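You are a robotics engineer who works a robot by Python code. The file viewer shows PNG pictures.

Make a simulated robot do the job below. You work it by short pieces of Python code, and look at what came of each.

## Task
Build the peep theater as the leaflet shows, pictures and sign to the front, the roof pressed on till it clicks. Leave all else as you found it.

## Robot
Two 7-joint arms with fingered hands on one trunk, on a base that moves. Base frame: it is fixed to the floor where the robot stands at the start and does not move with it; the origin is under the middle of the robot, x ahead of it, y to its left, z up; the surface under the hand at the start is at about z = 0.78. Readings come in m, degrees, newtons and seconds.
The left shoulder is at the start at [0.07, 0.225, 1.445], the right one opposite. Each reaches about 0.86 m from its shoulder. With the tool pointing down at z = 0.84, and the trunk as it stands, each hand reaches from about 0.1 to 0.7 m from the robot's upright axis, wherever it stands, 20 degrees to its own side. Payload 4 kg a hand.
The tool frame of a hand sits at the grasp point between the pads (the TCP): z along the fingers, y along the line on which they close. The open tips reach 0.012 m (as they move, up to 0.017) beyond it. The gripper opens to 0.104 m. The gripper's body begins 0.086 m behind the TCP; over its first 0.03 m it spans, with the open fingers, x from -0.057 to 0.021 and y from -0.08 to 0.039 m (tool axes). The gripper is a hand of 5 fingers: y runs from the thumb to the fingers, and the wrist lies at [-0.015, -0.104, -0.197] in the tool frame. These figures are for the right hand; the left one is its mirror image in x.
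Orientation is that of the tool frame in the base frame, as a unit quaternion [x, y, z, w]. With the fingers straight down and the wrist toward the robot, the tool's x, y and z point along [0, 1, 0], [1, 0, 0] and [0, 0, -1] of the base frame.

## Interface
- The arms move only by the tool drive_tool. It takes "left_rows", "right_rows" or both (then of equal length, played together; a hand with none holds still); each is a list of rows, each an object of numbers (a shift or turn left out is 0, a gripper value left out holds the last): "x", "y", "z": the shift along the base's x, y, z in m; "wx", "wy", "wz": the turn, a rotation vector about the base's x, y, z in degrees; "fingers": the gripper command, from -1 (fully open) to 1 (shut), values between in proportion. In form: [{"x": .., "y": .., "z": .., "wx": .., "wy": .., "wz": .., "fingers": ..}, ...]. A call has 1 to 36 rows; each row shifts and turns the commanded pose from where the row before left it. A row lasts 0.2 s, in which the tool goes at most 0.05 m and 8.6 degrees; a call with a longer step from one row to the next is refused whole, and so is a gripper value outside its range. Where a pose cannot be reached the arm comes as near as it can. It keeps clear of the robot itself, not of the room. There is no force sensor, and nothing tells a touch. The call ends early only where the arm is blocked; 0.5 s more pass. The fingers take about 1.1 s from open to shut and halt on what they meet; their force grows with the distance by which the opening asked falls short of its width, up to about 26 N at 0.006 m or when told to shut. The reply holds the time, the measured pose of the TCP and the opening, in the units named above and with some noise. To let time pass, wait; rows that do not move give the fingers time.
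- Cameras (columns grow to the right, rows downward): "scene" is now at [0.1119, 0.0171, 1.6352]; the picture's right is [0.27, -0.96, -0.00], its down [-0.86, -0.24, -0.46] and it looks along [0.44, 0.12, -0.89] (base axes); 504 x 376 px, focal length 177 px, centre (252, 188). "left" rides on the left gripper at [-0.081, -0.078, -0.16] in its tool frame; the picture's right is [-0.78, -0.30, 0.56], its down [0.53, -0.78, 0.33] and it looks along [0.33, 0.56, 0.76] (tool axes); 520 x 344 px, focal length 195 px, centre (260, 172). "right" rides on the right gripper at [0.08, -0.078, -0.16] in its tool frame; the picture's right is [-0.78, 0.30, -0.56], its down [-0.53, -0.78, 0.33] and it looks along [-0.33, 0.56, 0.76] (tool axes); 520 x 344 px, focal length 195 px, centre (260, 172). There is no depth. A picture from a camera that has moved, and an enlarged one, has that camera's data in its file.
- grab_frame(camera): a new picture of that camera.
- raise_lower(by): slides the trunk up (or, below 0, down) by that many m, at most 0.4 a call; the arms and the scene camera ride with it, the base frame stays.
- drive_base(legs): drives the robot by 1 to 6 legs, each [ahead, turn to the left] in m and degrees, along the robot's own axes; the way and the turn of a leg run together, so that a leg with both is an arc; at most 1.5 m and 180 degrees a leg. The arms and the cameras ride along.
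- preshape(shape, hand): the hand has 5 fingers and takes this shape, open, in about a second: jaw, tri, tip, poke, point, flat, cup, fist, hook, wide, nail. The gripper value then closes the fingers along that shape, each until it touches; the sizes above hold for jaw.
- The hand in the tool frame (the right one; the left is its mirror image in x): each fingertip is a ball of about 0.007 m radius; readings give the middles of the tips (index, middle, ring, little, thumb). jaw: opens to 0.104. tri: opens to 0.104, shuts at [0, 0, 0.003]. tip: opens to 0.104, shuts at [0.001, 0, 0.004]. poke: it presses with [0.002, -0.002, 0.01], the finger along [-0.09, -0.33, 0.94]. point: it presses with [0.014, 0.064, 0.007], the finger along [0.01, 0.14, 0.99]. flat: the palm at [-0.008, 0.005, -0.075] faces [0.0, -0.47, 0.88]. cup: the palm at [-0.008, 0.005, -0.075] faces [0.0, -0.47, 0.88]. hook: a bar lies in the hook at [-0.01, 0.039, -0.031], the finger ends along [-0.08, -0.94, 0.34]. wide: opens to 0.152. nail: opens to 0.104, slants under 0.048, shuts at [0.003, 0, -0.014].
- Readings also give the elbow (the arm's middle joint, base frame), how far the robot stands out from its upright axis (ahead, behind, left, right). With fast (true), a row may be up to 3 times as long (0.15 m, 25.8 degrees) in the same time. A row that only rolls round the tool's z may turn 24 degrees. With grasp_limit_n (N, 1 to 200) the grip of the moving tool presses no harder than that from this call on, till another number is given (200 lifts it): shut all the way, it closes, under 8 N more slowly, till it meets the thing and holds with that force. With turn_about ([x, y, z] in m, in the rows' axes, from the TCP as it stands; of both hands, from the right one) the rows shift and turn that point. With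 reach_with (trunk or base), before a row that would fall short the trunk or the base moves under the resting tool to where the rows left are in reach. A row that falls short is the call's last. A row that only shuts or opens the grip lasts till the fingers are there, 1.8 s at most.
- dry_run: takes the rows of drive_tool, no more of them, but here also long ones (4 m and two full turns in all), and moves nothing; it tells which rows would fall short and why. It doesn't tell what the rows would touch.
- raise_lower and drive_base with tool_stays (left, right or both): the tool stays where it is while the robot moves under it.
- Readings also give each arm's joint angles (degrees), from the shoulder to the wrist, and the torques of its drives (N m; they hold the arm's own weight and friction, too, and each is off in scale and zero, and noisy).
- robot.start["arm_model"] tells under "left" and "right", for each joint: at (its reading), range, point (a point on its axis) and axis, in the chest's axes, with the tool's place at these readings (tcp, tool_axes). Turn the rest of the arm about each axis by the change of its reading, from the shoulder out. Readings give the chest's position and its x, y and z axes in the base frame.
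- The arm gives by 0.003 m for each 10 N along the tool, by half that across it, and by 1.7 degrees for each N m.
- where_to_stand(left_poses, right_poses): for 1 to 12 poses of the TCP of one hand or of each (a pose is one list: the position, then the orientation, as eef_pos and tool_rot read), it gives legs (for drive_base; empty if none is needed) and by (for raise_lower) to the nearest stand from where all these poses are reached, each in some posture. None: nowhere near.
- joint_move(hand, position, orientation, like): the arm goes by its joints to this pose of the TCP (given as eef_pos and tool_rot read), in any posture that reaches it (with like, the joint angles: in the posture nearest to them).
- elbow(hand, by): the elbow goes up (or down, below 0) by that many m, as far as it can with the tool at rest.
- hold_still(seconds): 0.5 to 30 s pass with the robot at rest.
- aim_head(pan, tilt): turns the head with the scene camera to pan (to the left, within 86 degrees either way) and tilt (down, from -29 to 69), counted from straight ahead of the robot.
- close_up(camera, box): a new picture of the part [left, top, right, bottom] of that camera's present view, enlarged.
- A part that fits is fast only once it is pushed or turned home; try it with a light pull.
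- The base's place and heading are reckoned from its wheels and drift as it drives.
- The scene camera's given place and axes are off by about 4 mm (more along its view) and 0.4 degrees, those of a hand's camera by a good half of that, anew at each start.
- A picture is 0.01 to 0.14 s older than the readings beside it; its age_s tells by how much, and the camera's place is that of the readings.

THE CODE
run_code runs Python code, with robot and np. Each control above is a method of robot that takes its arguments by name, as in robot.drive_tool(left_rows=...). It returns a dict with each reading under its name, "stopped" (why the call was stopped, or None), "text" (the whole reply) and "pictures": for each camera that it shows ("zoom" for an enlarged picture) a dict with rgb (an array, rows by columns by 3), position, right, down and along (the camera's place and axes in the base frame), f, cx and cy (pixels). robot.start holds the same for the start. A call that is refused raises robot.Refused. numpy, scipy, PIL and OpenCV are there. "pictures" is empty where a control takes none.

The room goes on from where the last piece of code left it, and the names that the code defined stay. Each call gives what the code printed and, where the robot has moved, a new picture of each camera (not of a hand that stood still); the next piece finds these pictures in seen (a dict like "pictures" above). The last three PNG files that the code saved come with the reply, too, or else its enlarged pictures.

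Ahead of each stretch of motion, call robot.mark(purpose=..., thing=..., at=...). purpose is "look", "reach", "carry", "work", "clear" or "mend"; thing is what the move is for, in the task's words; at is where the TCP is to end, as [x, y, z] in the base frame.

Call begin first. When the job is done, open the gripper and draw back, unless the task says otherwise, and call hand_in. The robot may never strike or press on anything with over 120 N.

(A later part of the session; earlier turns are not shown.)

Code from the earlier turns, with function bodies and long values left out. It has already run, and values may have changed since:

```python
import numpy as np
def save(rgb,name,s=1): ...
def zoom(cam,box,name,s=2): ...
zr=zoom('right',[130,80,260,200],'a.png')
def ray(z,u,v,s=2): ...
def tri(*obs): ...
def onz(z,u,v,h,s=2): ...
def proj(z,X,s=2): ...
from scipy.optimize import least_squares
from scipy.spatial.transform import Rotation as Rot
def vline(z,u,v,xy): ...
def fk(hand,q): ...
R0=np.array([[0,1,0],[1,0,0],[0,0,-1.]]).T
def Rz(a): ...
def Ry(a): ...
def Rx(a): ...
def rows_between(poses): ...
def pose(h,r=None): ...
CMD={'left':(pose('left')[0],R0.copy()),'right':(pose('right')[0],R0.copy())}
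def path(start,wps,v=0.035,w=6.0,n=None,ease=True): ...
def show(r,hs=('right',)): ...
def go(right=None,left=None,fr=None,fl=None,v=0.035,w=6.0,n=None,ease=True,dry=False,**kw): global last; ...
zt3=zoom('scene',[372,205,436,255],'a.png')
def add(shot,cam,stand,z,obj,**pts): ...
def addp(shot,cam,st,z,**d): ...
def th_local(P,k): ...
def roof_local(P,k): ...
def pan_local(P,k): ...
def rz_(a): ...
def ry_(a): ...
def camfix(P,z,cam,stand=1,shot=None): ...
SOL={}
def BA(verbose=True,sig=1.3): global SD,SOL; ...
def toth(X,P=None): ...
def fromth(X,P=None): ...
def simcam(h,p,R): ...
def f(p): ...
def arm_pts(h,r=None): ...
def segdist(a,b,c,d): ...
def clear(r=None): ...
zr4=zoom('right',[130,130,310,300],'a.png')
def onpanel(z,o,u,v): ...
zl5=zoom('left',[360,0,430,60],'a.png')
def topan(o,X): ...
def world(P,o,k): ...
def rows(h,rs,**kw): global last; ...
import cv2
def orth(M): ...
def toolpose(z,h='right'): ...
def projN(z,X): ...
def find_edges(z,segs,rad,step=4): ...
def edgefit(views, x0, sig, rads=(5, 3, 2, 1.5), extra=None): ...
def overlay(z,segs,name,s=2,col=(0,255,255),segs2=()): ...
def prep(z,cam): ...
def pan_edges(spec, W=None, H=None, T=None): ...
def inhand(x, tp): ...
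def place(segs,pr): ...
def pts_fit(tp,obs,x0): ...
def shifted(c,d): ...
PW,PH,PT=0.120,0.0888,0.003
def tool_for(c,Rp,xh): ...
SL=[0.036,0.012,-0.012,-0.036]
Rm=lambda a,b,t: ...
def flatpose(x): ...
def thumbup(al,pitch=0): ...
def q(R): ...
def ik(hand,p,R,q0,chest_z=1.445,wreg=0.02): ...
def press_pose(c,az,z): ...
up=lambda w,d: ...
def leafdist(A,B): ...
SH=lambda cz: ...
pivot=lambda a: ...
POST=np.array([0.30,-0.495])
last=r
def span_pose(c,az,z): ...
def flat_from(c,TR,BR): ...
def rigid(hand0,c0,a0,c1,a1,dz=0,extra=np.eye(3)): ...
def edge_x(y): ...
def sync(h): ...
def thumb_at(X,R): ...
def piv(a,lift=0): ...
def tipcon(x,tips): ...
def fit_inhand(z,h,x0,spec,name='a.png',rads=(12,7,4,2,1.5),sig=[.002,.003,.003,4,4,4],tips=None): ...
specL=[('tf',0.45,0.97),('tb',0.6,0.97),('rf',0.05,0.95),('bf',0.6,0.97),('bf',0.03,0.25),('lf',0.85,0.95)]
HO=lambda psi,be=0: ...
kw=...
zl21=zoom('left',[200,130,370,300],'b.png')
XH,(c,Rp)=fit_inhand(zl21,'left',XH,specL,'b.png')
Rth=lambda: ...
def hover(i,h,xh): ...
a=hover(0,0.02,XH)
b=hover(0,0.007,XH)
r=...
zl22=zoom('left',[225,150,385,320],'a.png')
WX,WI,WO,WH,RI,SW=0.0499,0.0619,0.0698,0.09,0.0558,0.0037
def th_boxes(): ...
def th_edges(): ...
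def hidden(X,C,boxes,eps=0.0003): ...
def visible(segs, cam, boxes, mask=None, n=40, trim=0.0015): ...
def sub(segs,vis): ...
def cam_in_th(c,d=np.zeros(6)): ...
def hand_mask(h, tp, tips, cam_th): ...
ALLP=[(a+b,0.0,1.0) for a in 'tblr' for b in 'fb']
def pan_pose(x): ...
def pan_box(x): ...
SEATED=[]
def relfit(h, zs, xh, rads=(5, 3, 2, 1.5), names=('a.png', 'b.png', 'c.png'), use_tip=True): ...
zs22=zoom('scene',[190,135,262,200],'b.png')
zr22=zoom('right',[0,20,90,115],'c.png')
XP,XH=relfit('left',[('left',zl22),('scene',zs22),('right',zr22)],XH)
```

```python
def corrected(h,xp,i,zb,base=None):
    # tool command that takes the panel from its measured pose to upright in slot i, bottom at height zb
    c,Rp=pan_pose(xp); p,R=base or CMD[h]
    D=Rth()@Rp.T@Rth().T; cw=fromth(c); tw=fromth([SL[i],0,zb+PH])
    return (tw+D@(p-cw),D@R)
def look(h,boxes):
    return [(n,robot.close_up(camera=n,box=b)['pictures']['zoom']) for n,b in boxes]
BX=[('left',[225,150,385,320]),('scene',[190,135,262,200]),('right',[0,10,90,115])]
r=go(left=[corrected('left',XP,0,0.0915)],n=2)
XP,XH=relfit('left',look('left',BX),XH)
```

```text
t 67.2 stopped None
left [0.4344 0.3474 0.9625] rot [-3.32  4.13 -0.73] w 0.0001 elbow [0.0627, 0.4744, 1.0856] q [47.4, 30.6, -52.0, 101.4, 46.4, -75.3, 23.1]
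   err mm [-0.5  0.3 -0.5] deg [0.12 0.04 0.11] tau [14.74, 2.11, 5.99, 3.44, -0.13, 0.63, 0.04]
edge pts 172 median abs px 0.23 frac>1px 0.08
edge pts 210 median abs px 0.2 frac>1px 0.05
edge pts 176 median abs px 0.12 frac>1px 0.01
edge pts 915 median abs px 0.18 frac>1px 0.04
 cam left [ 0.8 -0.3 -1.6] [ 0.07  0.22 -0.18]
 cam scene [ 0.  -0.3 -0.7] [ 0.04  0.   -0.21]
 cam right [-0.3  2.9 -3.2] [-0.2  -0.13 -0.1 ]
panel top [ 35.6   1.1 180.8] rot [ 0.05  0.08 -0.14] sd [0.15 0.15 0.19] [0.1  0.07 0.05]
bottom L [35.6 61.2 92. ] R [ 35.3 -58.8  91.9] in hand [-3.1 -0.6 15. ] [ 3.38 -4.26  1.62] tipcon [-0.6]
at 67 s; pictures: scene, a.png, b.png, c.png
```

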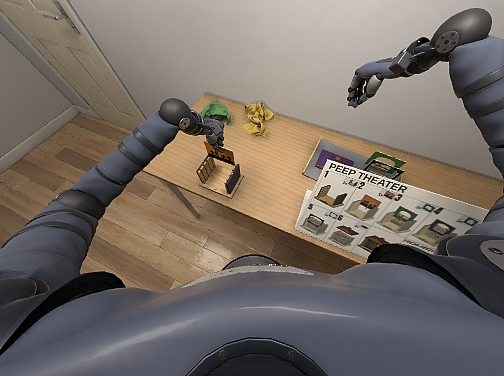

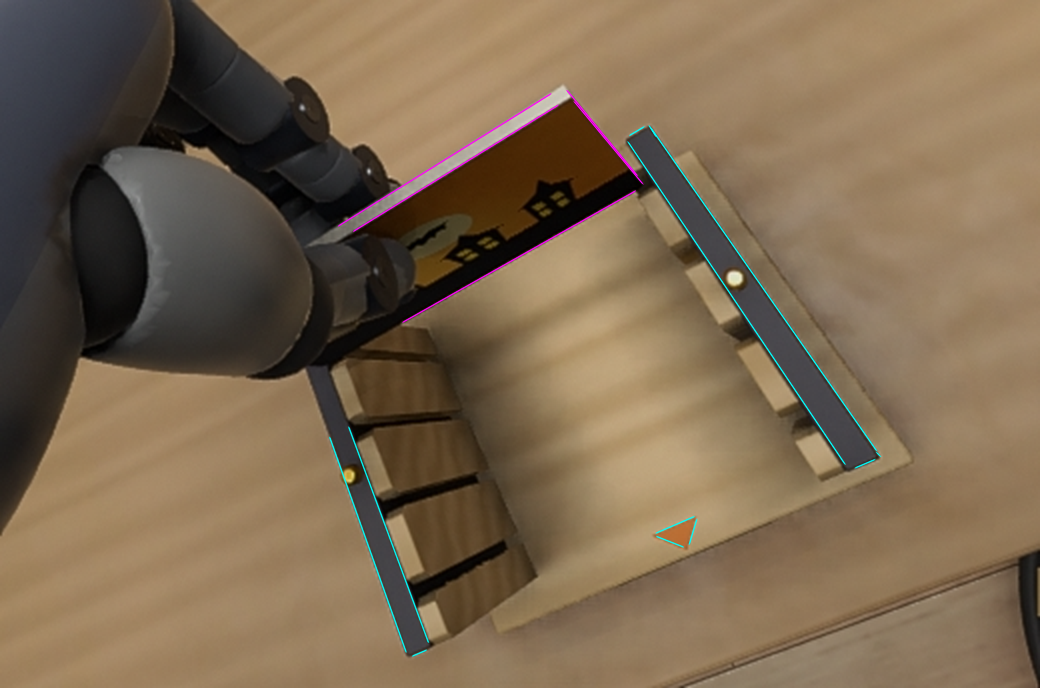

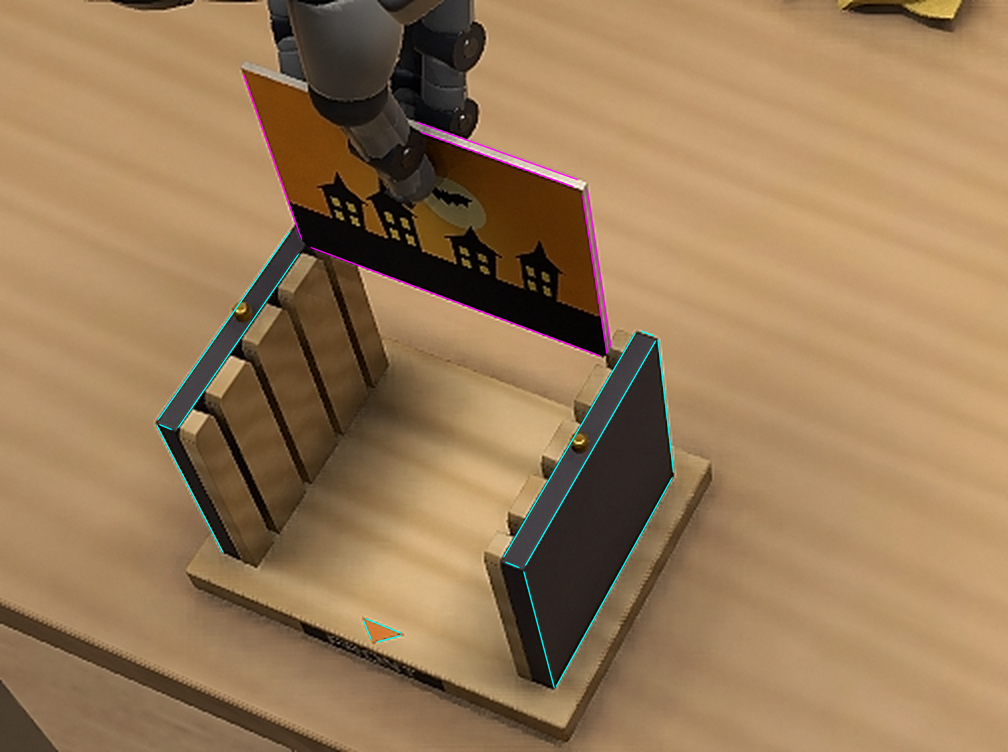

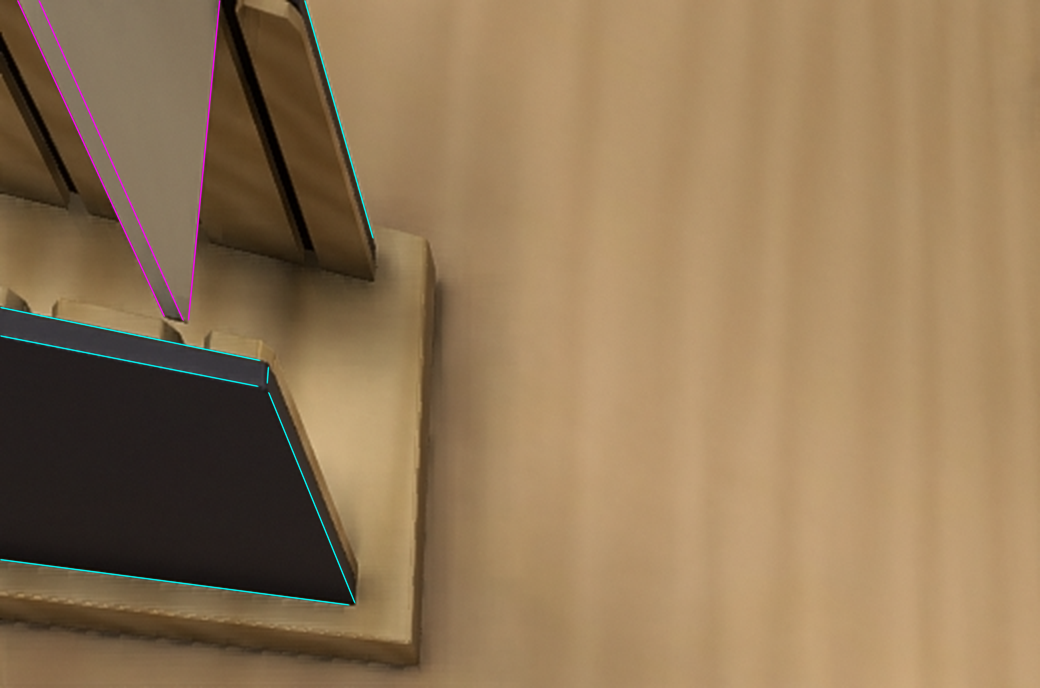

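```python
a=corrected('left',XP,0,0.0895); b=corrected('left',XP,0,0.076)
r=go(left=[a,b],v=0.005)
XP,XH=relfit('left',look('left',BX),XH)
```

```text
t 68.5 stopped None
left [0.4336 0.3453 0.9468] rot [-3.41  4.05 -0.65] w 0.0001 elbow [0.055, 0.4744, 1.0825] q [45.8, 30.5, -52.6, 100.5, 45.1, -73.3, 22.7]
   err mm [-1.8 -0.7 -0.2] deg [0.1  0.05 0.06] tau [14.65, 1.64, 6.07, 2.95, -0.07, 0.75, -0.02]
edge pts 183 median abs px 0.26 frac>1px 0.11
edge pts 212 median abs px 0.18 frac>1px 0.04
edge pts 176 median abs px 0.12 frac>1px 0.02
edge pts 902 median abs px 0.18 frac>1px 0.05
 cam left [-0.2  0.4 -3.4] [ 0.03  0.3  -0.02]
 cam scene [ 0.1 -0.2 -0.8] [ 0.04  0.02 -0.19]
 cam right [-0.4  3.3 -3.8] [-0.3  -0.15 -0.11]
panel top [ 34.8   0.  163.7] rot [-0.25 -1.1  -0.64] sd [0.14 0.12 0.2 ] [0.1  0.06 0.05]
bottom L [37.1 59.6 74.6] R [ 35.8 -60.4  75.1] in hand [-3.4 -0.5 15.1] [ 3.05 -5.45  1.02] tipcon [-0.9]
at 68 s; pictures: scene, left, a.png, b.png, c.png
```

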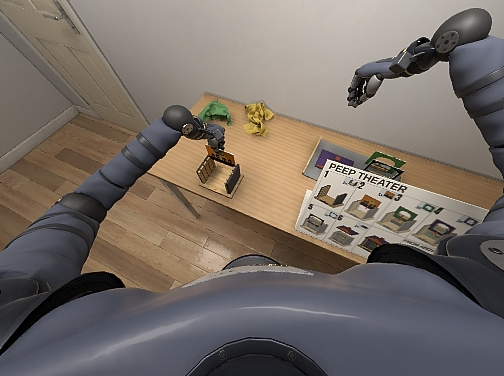

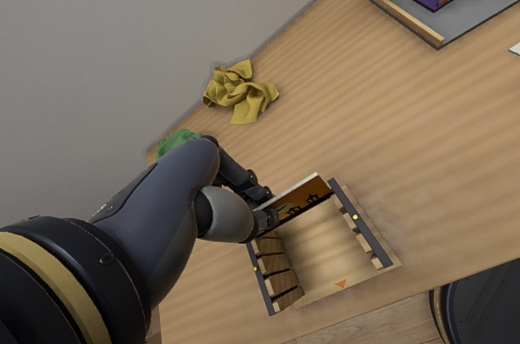

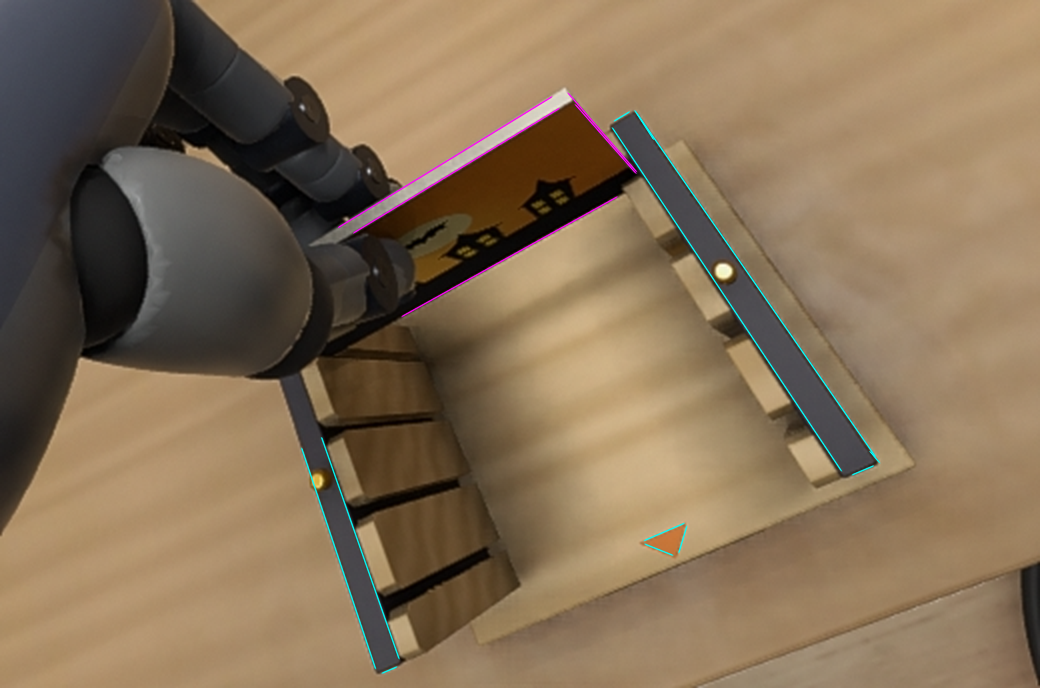

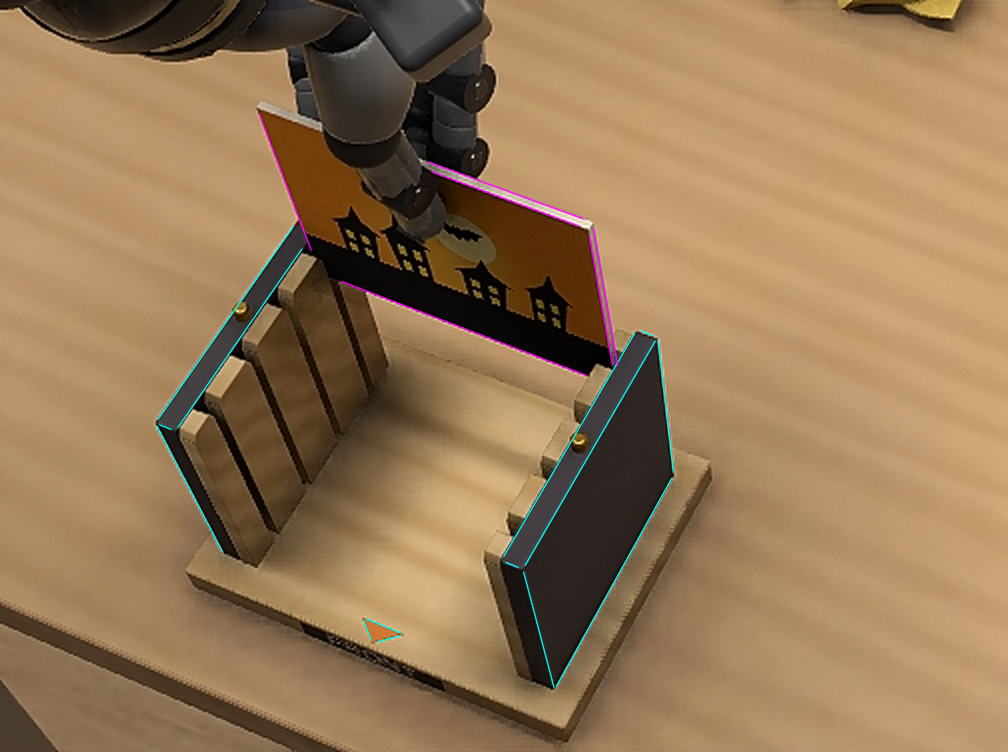

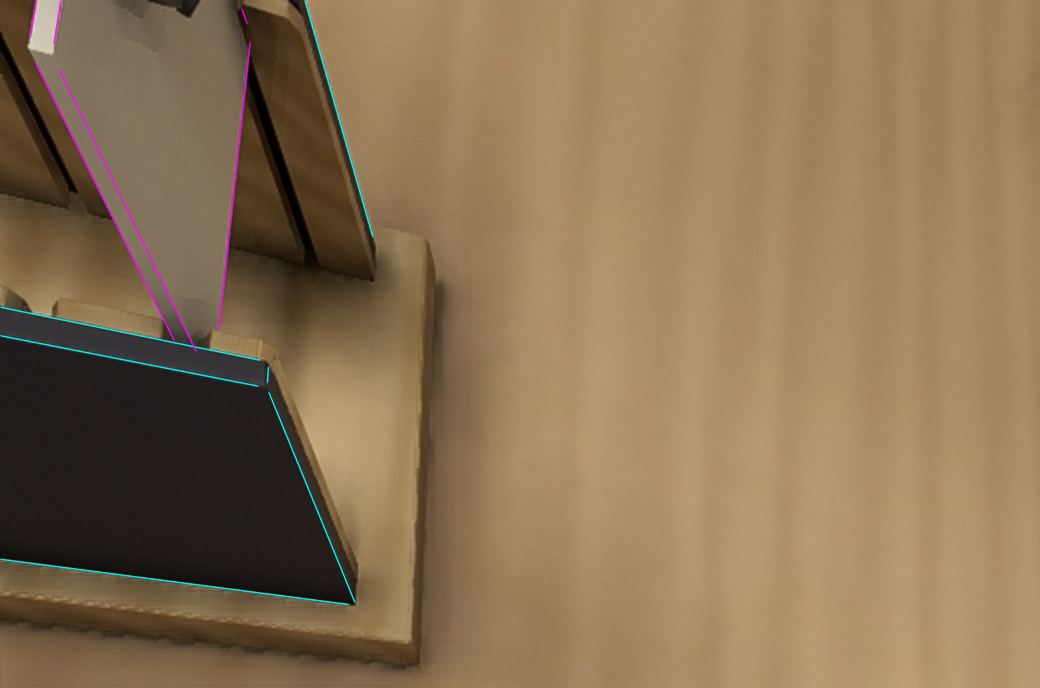

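```python
p,R=CMD['left']; R2=Rz(0.4)@R
r=go(left=[(p+[0.0012,0,-0.008],R2),(p+[0.0012,0,-0.074],R2)],v=0.012)
BX=[('left',[215,130,425,344]),('scene',[190,135,262,200]),('right',[0,10,90,115])]
XP,XH=relfit('left',look('left',BX),XH)
```

```text
t 70.5 stopped None
left [0.4353 0.3465 0.8725] rot [-3.4   4.05 -0.08] w 0.0001 elbow [0.0471, 0.4556, 1.0528] q [40.1, 28.8, -54.9, 93.5, 40.2, -64.1, 20.6]
   err mm [-1.3  0.5 -0.5] deg [0.12 0.06 0.23] tau [13.5, 2.22, 5.93, 3.78, -0.16, 0.8, -0.01]
edge pts 186 median abs px 0.26 frac>1px 0.08
edge pts 213 median abs px 0.2 frac>1px 0.04
edge pts 149 median abs px 0.13 frac>1px 0.03
edge pts 769 median abs px 0.18 frac>1px 0.04
 cam left [ 0.6 -0.1 -2.3] [-0.07  0.33 -0.06]
 cam scene [-0.1 -0.4 -0.3] [ 0.1   0.03 -0.13]
 cam right [-0.7  4.7 -5.9] [-0.46 -0.22 -0.18]
panel top [36.9  0.1 89.6] rot [-0.7   0.54 -0.35] sd [0.13 0.19 0.27] [0.24 0.07 0.09]
bottom L [36.4 59.   0.1] R [ 35.7 -60.9   1.6] in hand [-2.5 -0.6 14.6] [ 2.76 -3.84  0.78] tipcon [-2.2]
at 71 s; pictures: scene, left, a.png, b.png, c.png
```

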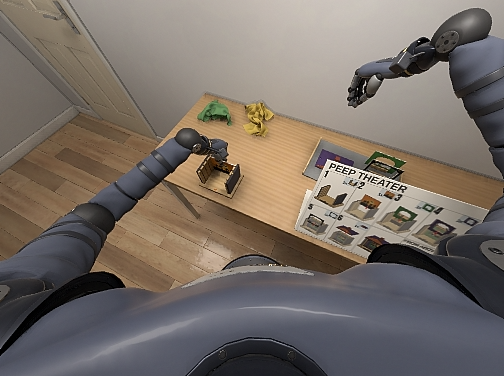

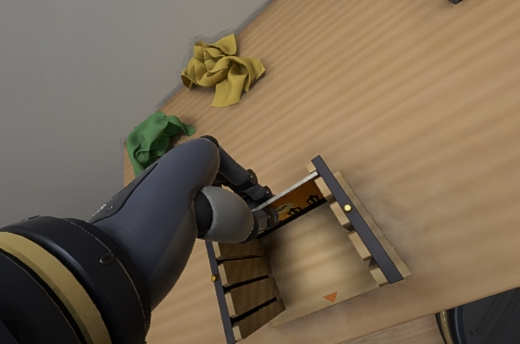

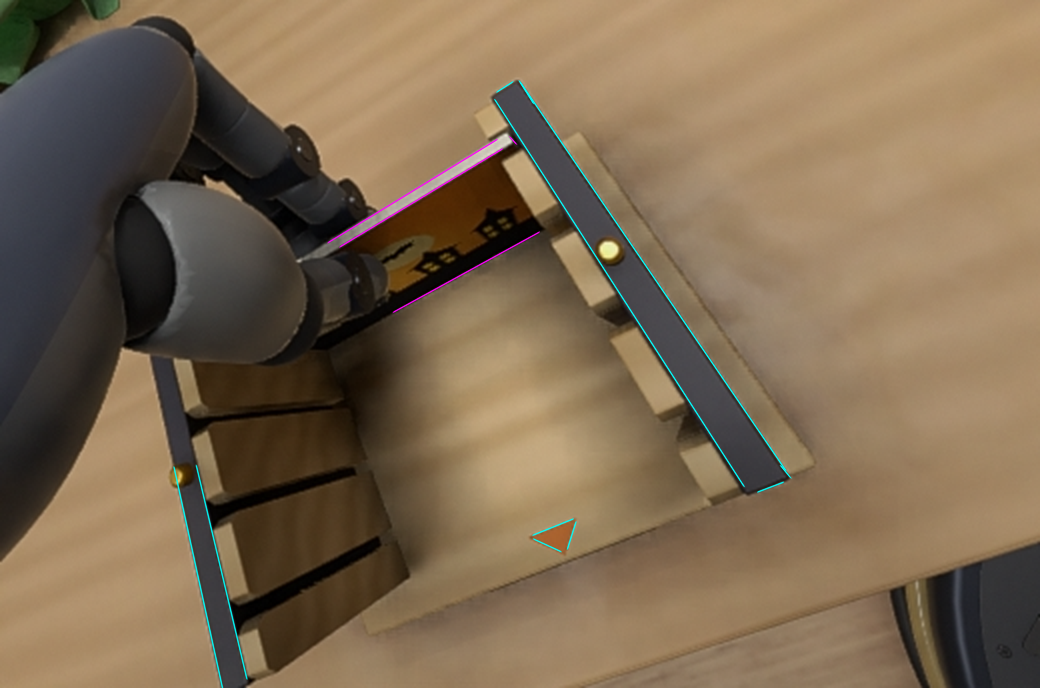

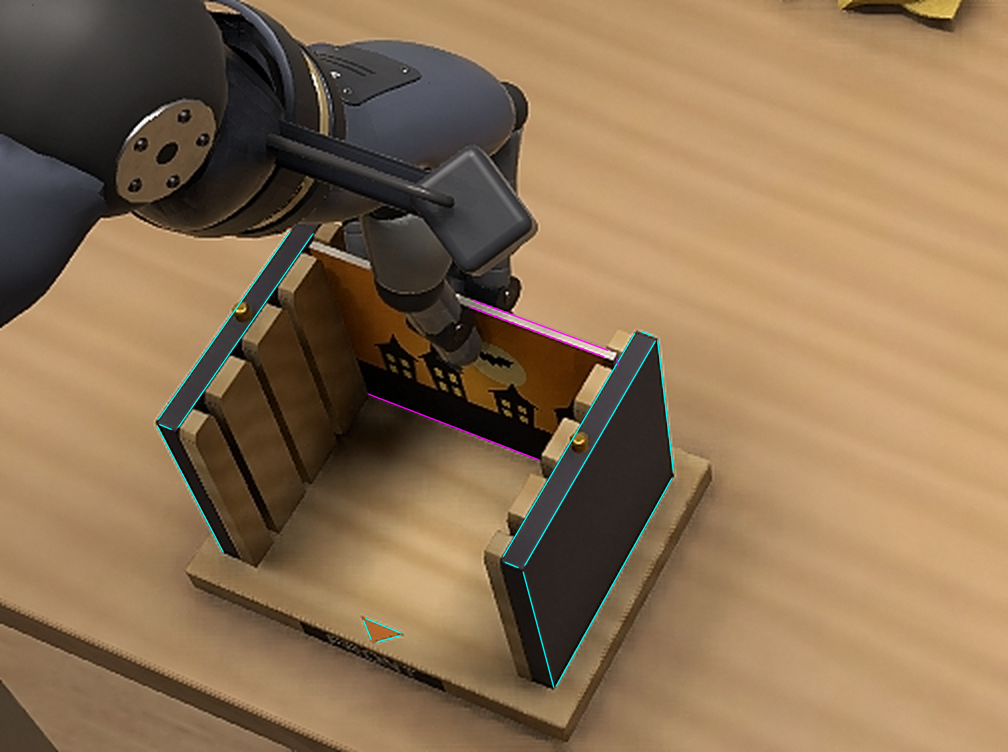

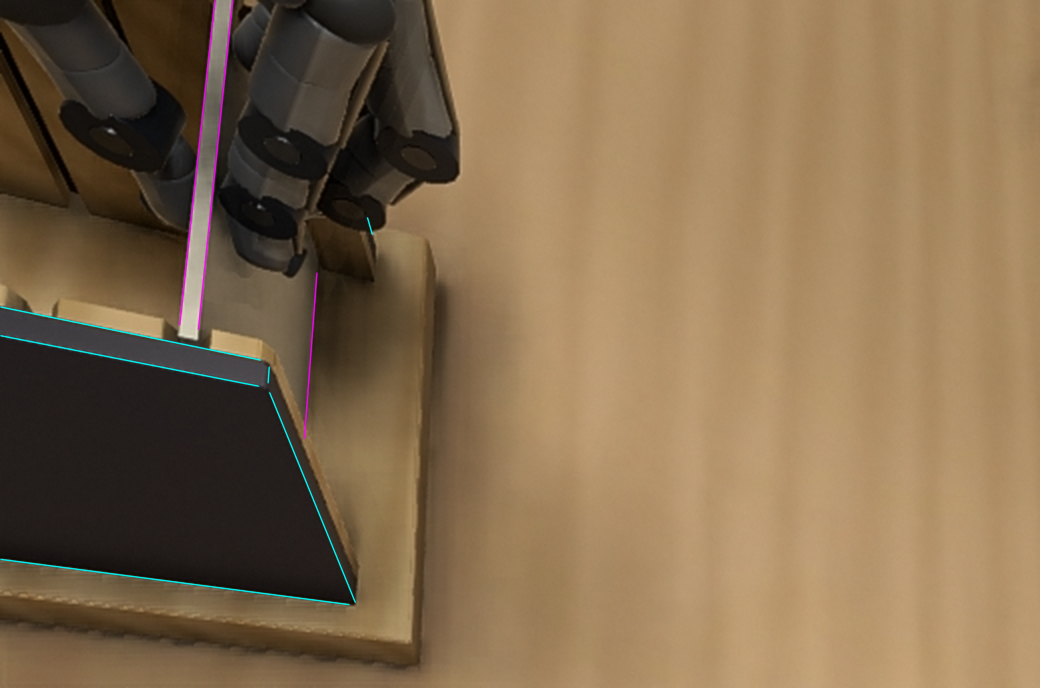

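```python
robot.mark(purpose='clear',thing='orange picture panel',at=[0.435,0.346,0.963])
r=rows('left',[{'fingers':0.6}])
r=robot.raise_lower(by=0.09); last=r
for h in CMD: CMD[h]=up(CMD[h],0.09)
show(r,('left','right')); print(r['chest position']); SEATED=[0]
def predict(h,wps,n=10,q0=None,start=None,cz=None):
    qq=np.array(q0 if q0 is not None else last[h+'_joint angles']); cz=cz or last['chest position'][2]
    for p,R in path(start or CMD[h],wps,n=n*2,ease=False)[1:]:
        qq,e,E,Wr=ik(h,p,R,qq,cz); predict.k=getattr(predict,'k',0)+1
        if predict.k%2==0: print(p.round(3),qq.round(),round(e,1),'E',E.round(2),'fore',leafdist(E,Wr).round(3),'upper',leafdist(SH(cz),E).round(3),'post',np.linalg.norm(E[:2]-POST).round(3))
    return qq
G=np.array([SOL['gx'],SOL['gy']]); Rg=Rz(SOL['gyaw'])@R0
qg=predict('right',[([0.735,-0.21,1.06],Rz(10)@R0),([*G,0.96],Rg),([*G,0.868],Rg)],n=6)
b=hover(1,0.007,np.array([0,0,0.008,0,0,0]))
qt=predict('right',[([*G,0.99],Rg),([0.70,-0.05,1.02],Rg),([0.56,0.2,1.01],R0),up(b,0.02),up(b,-0.09)],n=10,q0=qg,start=(np.array([*G,0.868]),Rg))
```

```text
t 71.8 stopped None
left [0.4342 0.3459 0.8732] rot [-3.4   4.05 -0.08] w 0.0215 elbow [0.0469, 0.4555, 1.0552] q [40.0, 28.9, -54.9, 93.7, 40.1, -64.1, 20.7]
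   err mm [-2.4 -0.1  0.2] deg [0.12 0.06 0.23] tau [13.86, 1.99, 5.65, 3.86, -0.11, 0.7, 0.02]
tips [[-0.0059, 0.0178, 0.0038], [0.011, 0.0173, 0.0036], [0.0284, 0.0171, -0.0003], [0.0432, 0.0198, -0.0119], [0.0, -0.0179, 0.0037]]
t 73.5 stopped None
left [0.4368 0.3463 0.9611] rot [-3.4   4.05 -0.08] w 0.0233 elbow [0.0461, 0.4578, 1.144] q [40.4, 29.0, -55.5, 93.7, 40.3, -63.9, 21.0]
   err mm [ 0.2  0.3 -1.9] deg [0.12 0.06 0.23] tau [14.13, 2.28, 5.97, 4.15, -0.04, 0.59, 0.06]
right [ 0.6603 -0.0211  1.199 ] rot [ 0.08 -0.25 54.98] w 0.0001 elbow [0.4365, -0.3467, 1.2841] q [52.4, 64.6, -34.9, 100.7, 76.8, -74.9, 1.5]
   err mm [ 0.3 -1.1 -2. ] deg [ 0.18 -0.18 -0.02] tau [12.92, 6.1, 6.63, 1.34, 0.03, 0.68, 0.06]
[0.0007, -0.0009, 1.3636]
[ 0.687 -0.085  1.169] [ 45.  73. -34.  99.  74. -67.   9.] 0.0 E [ 0.41 -0.38  1.3 ] fore 0.263 upper 0.263 post 0.155
[ 0.71  -0.143  1.127] [ 37.  79. -36.  97.  70. -57.  19.] 0.0 E [ 0.39 -0.41  1.31] fore 0.269 upper 0.283 post 0.125
[ 0.729 -0.194  1.078] [ 31.  80. -38.  92.  62. -51.  32.] 0.0 E [ 0.38 -0.41  1.31] fore 0.246 upper 0.286 post 0.115
[ 0.746 -0.244  1.019] [ 26.  78. -40.  84.  56. -45.  41.] 0.0 E [ 0.38 -0.41  1.3 ] fore 0.206 upper 0.272 post 0.117
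[ 0.754 -0.27   0.948] [ 23.  70. -41.  74.  47. -41.  49.] 0.0 E [ 0.38 -0.39  1.26] fore 0.152 upper 0.234 post 0.133
[ 0.754 -0.27   0.868] [ 23.  61. -43.  61.  44. -33.  47.] 0.0 E [ 0.39 -0.36  1.21] fore 0.094 upper 0.191 post 0.161
[ 0.754 -0.27   0.977] [ 24.  74. -41.  78.  50. -43.  49.] 0.0 E [ 0.38 -0.4   1.27] fore 0.175 upper 0.25 post 0.125
[ 0.747 -0.234  1.005] [ 26.  74. -40.  84.  47. -51.  53.] 0.0 E [ 0.38 -0.4   1.28] fore 0.192 upper 0.253 post 0.128
[ 0.721 -0.121  1.018] [ 34.  64. -42.  94.  35. -67.  63.] 0.0 E [ 0.41 -0.36  1.24] fore 0.181 upper 0.208 post 0.174
[ 0.689 -0.02   1.02 ] [ 39.  51. -46.  97.  27. -80.  69.] 0.0 E [ 0.43 -0.3   1.2 ] fore 0.16 upper 0.166 post 0.236
[0.647 0.067 1.017] [ 43.  40. -51.  98.  21. -88.  74.] 0.0 E [ 0.44 -0.23  1.18] fore 0.139 upper 0.139 post 0.295
[0.596 0.15  1.013] [ 46.  27. -56.  96.  15. -95.  78.] 0.0 E [ 0.44 -0.17  1.16] fore 0.122 upper 0.122 post 0.357
[0.536 0.228 1.008] [  47.   15.  -61.   91.   10. -100.   83.] 0.0 E [ 0.42 -0.09  1.15] fore 0.118 upper 0.118 post 0.419
[0.448 0.312 1.003] [  48.   -2.  -66.   81.    5. -104.   89.] 0.0 E [ 0.38 -0.01  1.15] fore 0.14 upper 0.14 post 0.492
[0.409 0.346 0.988] [  47.   -9.  -69.   74.    3. -103.   92.] 0.0 E [0.35 0.02 1.15] fore 0.165 upper 0.165 post 0.521
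[0.409 0.346 0.883] [ 42. -11. -73.  58.  -0. -87.  97.] 0.0 E [0.32 0.02 1.13] fore 0.177 upper 0.177 post 0.518
at 73 s; pictures: scene, right, left
```

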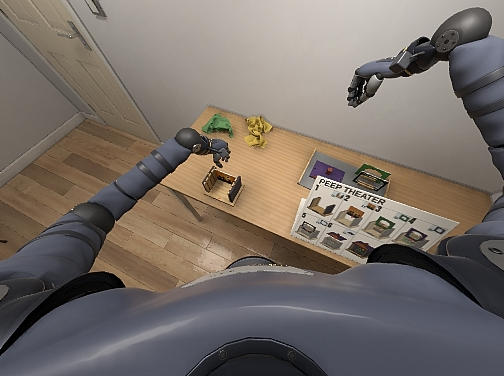

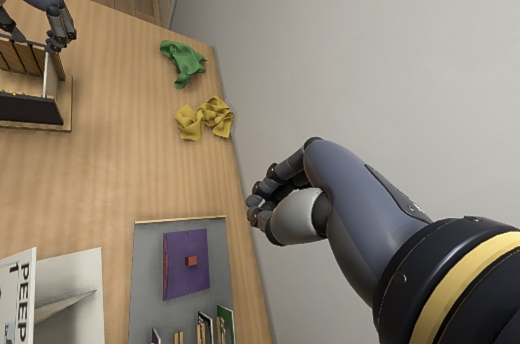

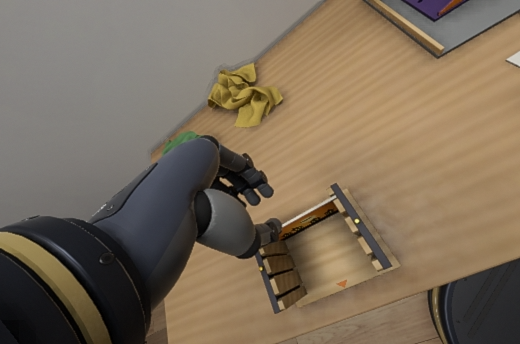

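```python
robot.mark(purpose='reach',thing='green picture panel',at=[float(G[0]),float(G[1]),0.869])
LP=np.array([0.41,0.53,0.98]); LR=Rx(-22)@Rz(-28)@R0
kw=dict(right=[([0.735,-0.20,1.05],Rz(10)@R0),([*G,0.925],Rg)],left=[(LP,LR)],fr=0.55,v=0.035)
go(**kw,dry=True)
r=go(**kw); clear()
zr23=zoom('right',[130,130,310,300],'a.png'); zl23=zoom('left',[340,0,460,80],'b.png'); zl23b=zoom('left',[300,100,490,250],'c.png')
```

```text
14 every row is in reach
left fingertips at the last pose, as now bent (base frame): [[0.42, 0.516, 0.981], [0.428, 0.53, 0.976], [0.437, 0.545, 0.973], [0.446, 0.561, 0.98], [0.391, 0.537, 0.973]]
right fingertips at the last pose, as now bent (base frame): [[0.758, -0.265, 0.921], [0.755, -0.281, 0.92], [0.753, -0.297, 0.924], [0.755, -0.314, 0.936], [0.748, -0.27, 0.922]]
t 77.3 stopped None
right [ 0.7539 -0.2716  0.9249] rot [-0.32  0.   -4.54] w 0.0243 elbow [0.3832, -0.3862, 1.2423] q [21.5, 67.3, -40.0, 70.4, 45.4, -38.7, 48.4]
   err mm [-0.4 -2.  -0.1] deg [-0.32  0.01 -0.15] tau [10.07, 12.58, 5.84, 0.89, -0.35, 0.46, -0.01]
left [0.4084 0.5311 0.9781] rot [-21.48  -5.35 -27.49] w 0.0233 elbow [0.0749, 0.4856, 1.1986] q [51.8, 30.1, -39.0, 39.4, 99.3, -76.2, -64.7]
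   err mm [-1.6  1.1 -1.9] deg [0.08 0.04 0.16] tau [16.81, 5.17, 3.94, 3.62, 0.96, 0.06, 0.02]
forearm axis to leaflet edge 0.1341 wrist [ 0.6486 -0.2782  1.1214] elbow [ 0.3832 -0.3845  1.2429]
at 77 s; pictures: scene, right, left, a.png, b.png, c.png
```

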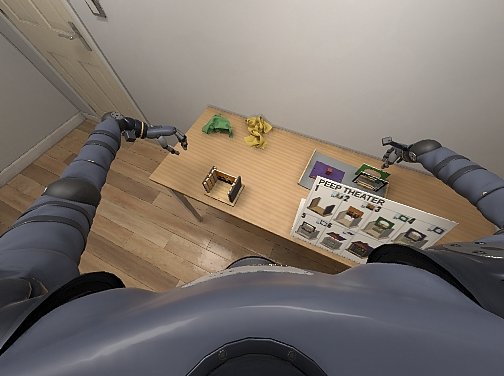

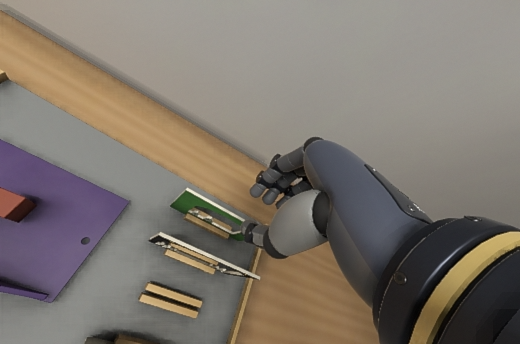

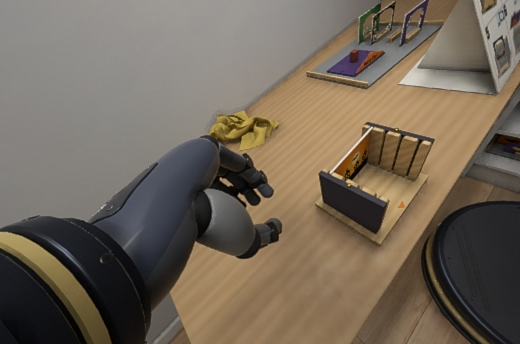

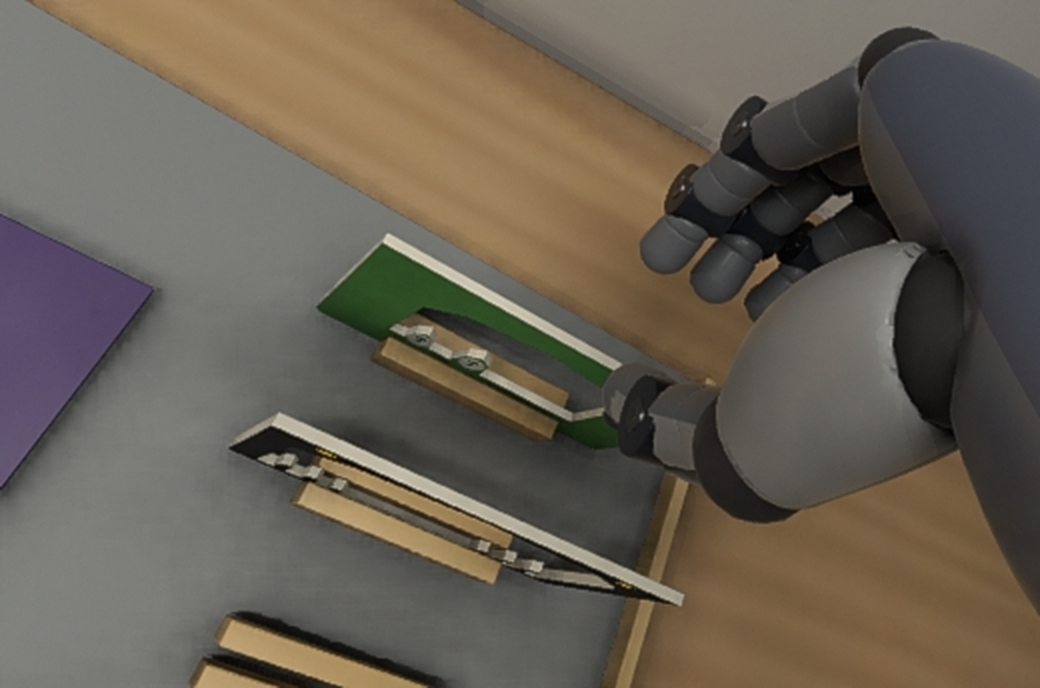

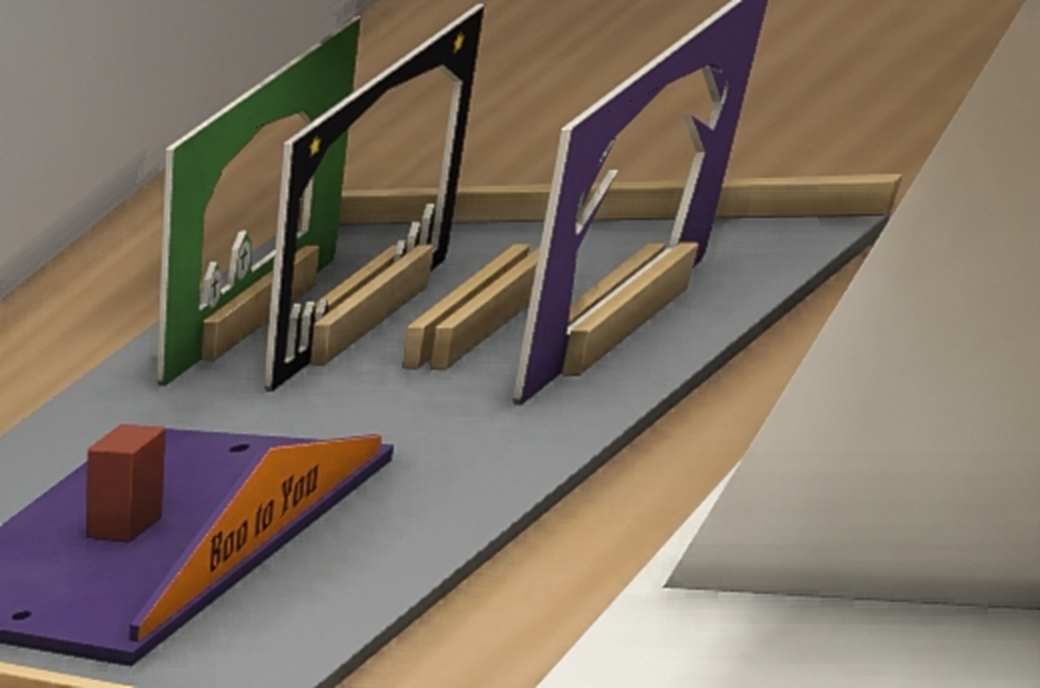

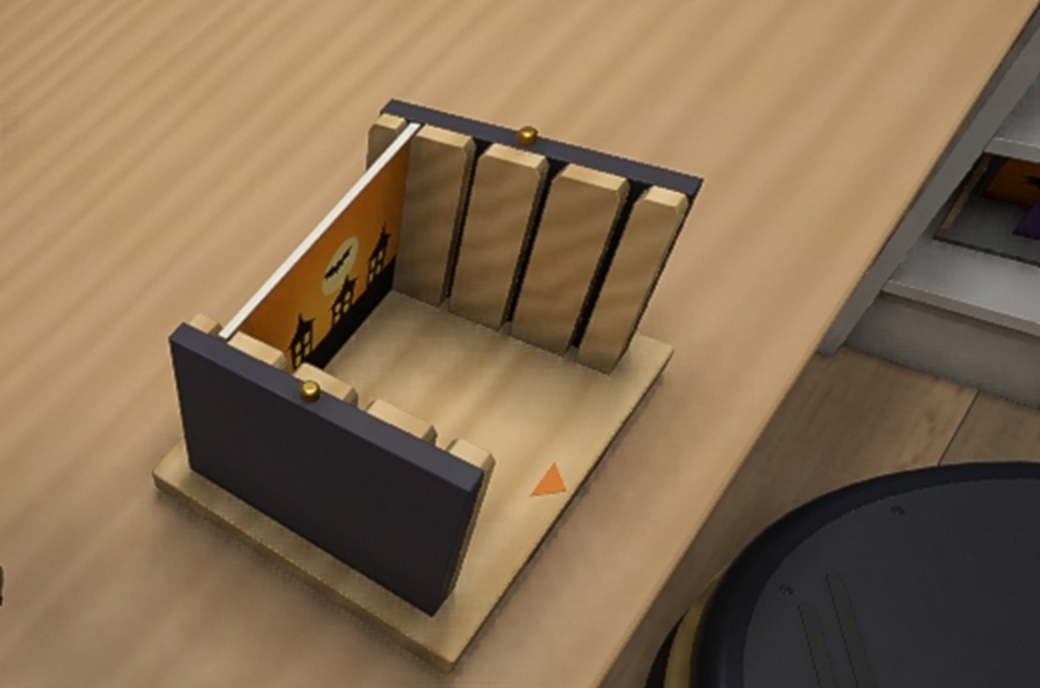

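```python
def rackpose(o,d=(0,0,0)): return (np.array([SOL[o+'x'],SOL[o+'y'],SOL['ztray']+0.0868])+d,rz_(SOL[o+'yaw']))
def rack_offset(z,pts):
    c=prep(z,'right')
    def res(d): return np.concatenate([(proj(c,world(SOL,o,k)+d)-uv)/1.3 for o,k,uv in pts]+[d/0.002])
    s=least_squares(res,np.zeros(3),x_scale=0.001); print('rack offset mm',(s.x*1000).round(1),s.fun.round(1)); return s.x
dG=rack_offset(zr23,[('g','TL',(387,238)),('g','BL',(317,305)),('k','TL',(277,417)),('k','TR',(682,600)),('k','BL',(229,446)),('roof','BR',(154,289))])
print('same for the first hover',rack_offset(zr4,[('o','TL',(384,242)),('o','BL',(316,310)),('p','TL',(272,423)),('p','TR',(681,608)),('p','BL',(226,451)),('roof','BR',(327,66))]))
print(toolpose(zr23)[0],CMD['right'][0])
def rectify(z,cam,o,shot=None,stand=1,d=np.zeros(3)):
    c=camfix(SOL,z,cam,stand,shot); ys=np.linspace(0.065,-0.065,650); zs=np.linspace(0.005,-0.045,250)
    Y,Z=np.meshgrid(ys,zs); p,R=rackpose(o,d); X=p+np.stack([np.full(Y.size,-PT/2),Y.ravel(),Z.ravel()],1)@R.T
    uv=(projN(c,X)-0.5).astype(np.float32); im=cv2.remap(np.asarray(z['rgb']).astype(np.uint8),uv[:,0].reshape(Y.shape),uv[:,1].reshape(Y.shape),cv2.INTER_CUBIC)
    for k in range(0,5): im[25+50*k,::4]=(255,255,255)
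    for k in range(-6,7): im[::4,325+50*k]=(255,255,255)
    return im
ims=[rectify(zt3,'scene','g','s1'),rectify(zl5,'left','k','l3'),rectify(zl5,'left','p','l3')]
ims2=[rectify(zl5,'left','g','l3'),rectify(zt3,'scene','k','s1'),rectify(zr,'right','p','r0',0)]
save(np.hstack([np.vstack(ims),np.vstack(ims2)]),'a.png')
```

```text
rack offset mm [-0.1  0.1  1.6] [-0.1 -0.2  0.   1.2  0.8  0.9 -0.2 -1.3  0.   0.9 -0.9 -1.4 -0.1  0.1  0.8]
rack offset mm [0.4 0.  0.6] [ 0.1  0.1 -0.2  0.5  0.5  0.6 -0.9 -0.1  0.4  0.2 -0.  -1.6  0.2  0.   0.3]
same for the first hover [0.0004 0.     0.0006]
[ 0.7528 -0.2721  0.9258] [ 0.7543 -0.2696  0.925 ]
at 77 s; pictures: a.png
```

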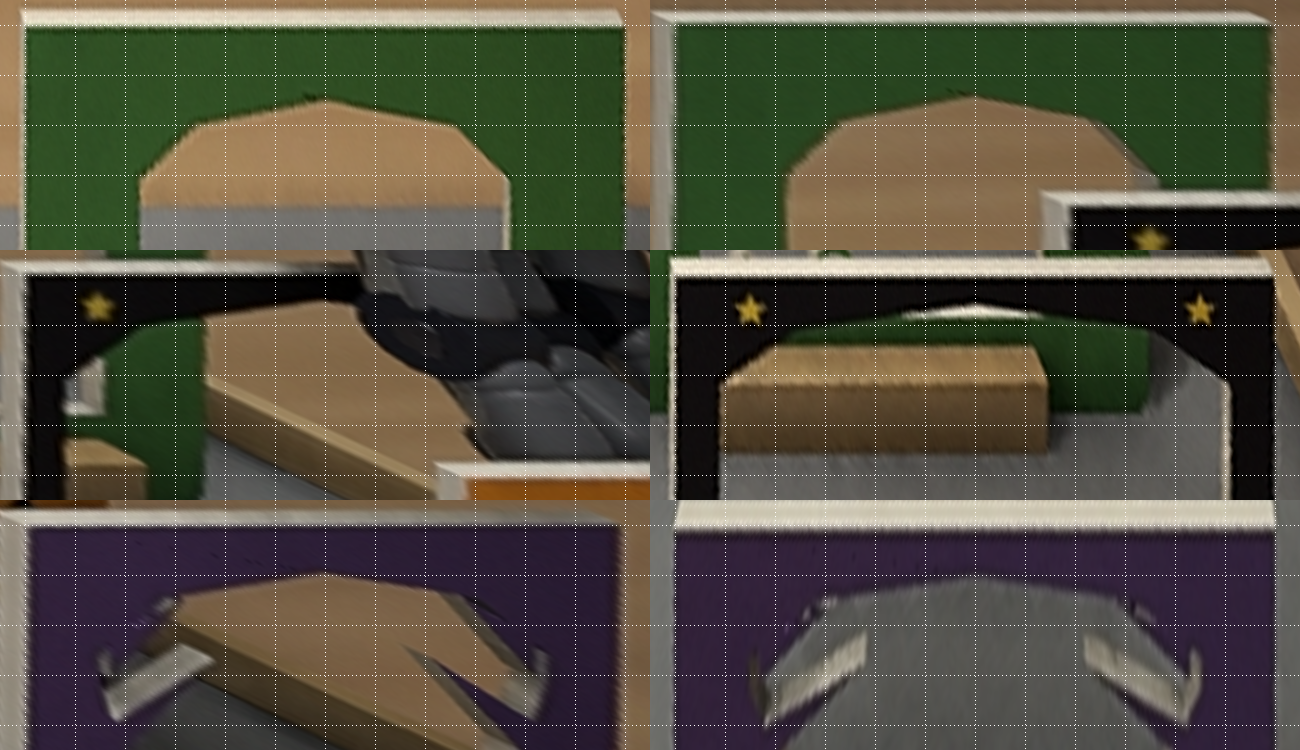

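```python
ZT=SOL['ztray']+0.0868
tgt=np.array([G[0]+0.0008,G[1]+0.004,ZT+0.001-0.0062])
r=go(right=[(tgt,Rg)],v=0.016); clear()
zr24=zoom('right',[150,130,310,290],'a.png')
dG=rack_offset(zr24,[('g','TL',(417,197))]) if False else None
tp=toolpose(zr24); print(tp[0]-[*G,ZT])
specR=[('tf',0.03,0.5),('tb',0.03,0.4),('lf',0.05,0.95),('bf',0.03,0.2)]
c=prep(zr24,'right'); V=[(lambda d:c,lambda d:place(pan_edges(specR),rackpose('g',d))+place(pan_edges([('tf',0.03,0.97),('tb',0.03,0.97),('lf',0.05,0.95)]),rackpose('k',d)))]
d,sd=edgefit(V,[0,0,0.001],[.002]*3,rads=(7,4,2)); print(d,sd); overlay(c,V[0][1](d),'a.png')
p,R=rackpose('g',d); print([(R.T@(tp[0]+tp[1]@np.array(t)-p)*1000).round(1) for t in last['right_fingertips']])
zl24=zoom('left',[340,0,430,60],'b.png')
```

```text
t 78.8 stopped None
right [ 0.7533 -0.2648  0.8717] rot [-0.24  0.08 -4.54] w 0.0243 elbow [0.3864, -0.3589, 1.2099] q [22.4, 59.8, -41.0, 61.0, 42.2, -33.9, 46.3]
   err mm [-1.8  0.8  0.3] deg [-0.24  0.09 -0.15] tau [10.13, 11.86, 5.29, 0.99, -0.46, 0.62, 0.06]
forearm axis to leaflet edge 0.0951 wrist [ 0.6503 -0.2718  1.0687] elbow [ 0.3867 -0.3582  1.2086]
[-0.0001  0.0033 -0.0062]
edge pts 218 median abs px 0.21 frac>1px 0.0
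[-0.0004 -0.0001 -0.0003] [0.     0.0001 0.0001]
[array([18.2,  9.6, -9.5]), array([ 19.7,  -7.7, -10.3]), array([ 19.1, -22.8,  -5.5]), array([ 20.7, -40. ,   6.3]), array([-20.1,   3.1,  -9.4])]
at 79 s; pictures: scene, right, a.png, b.png
```

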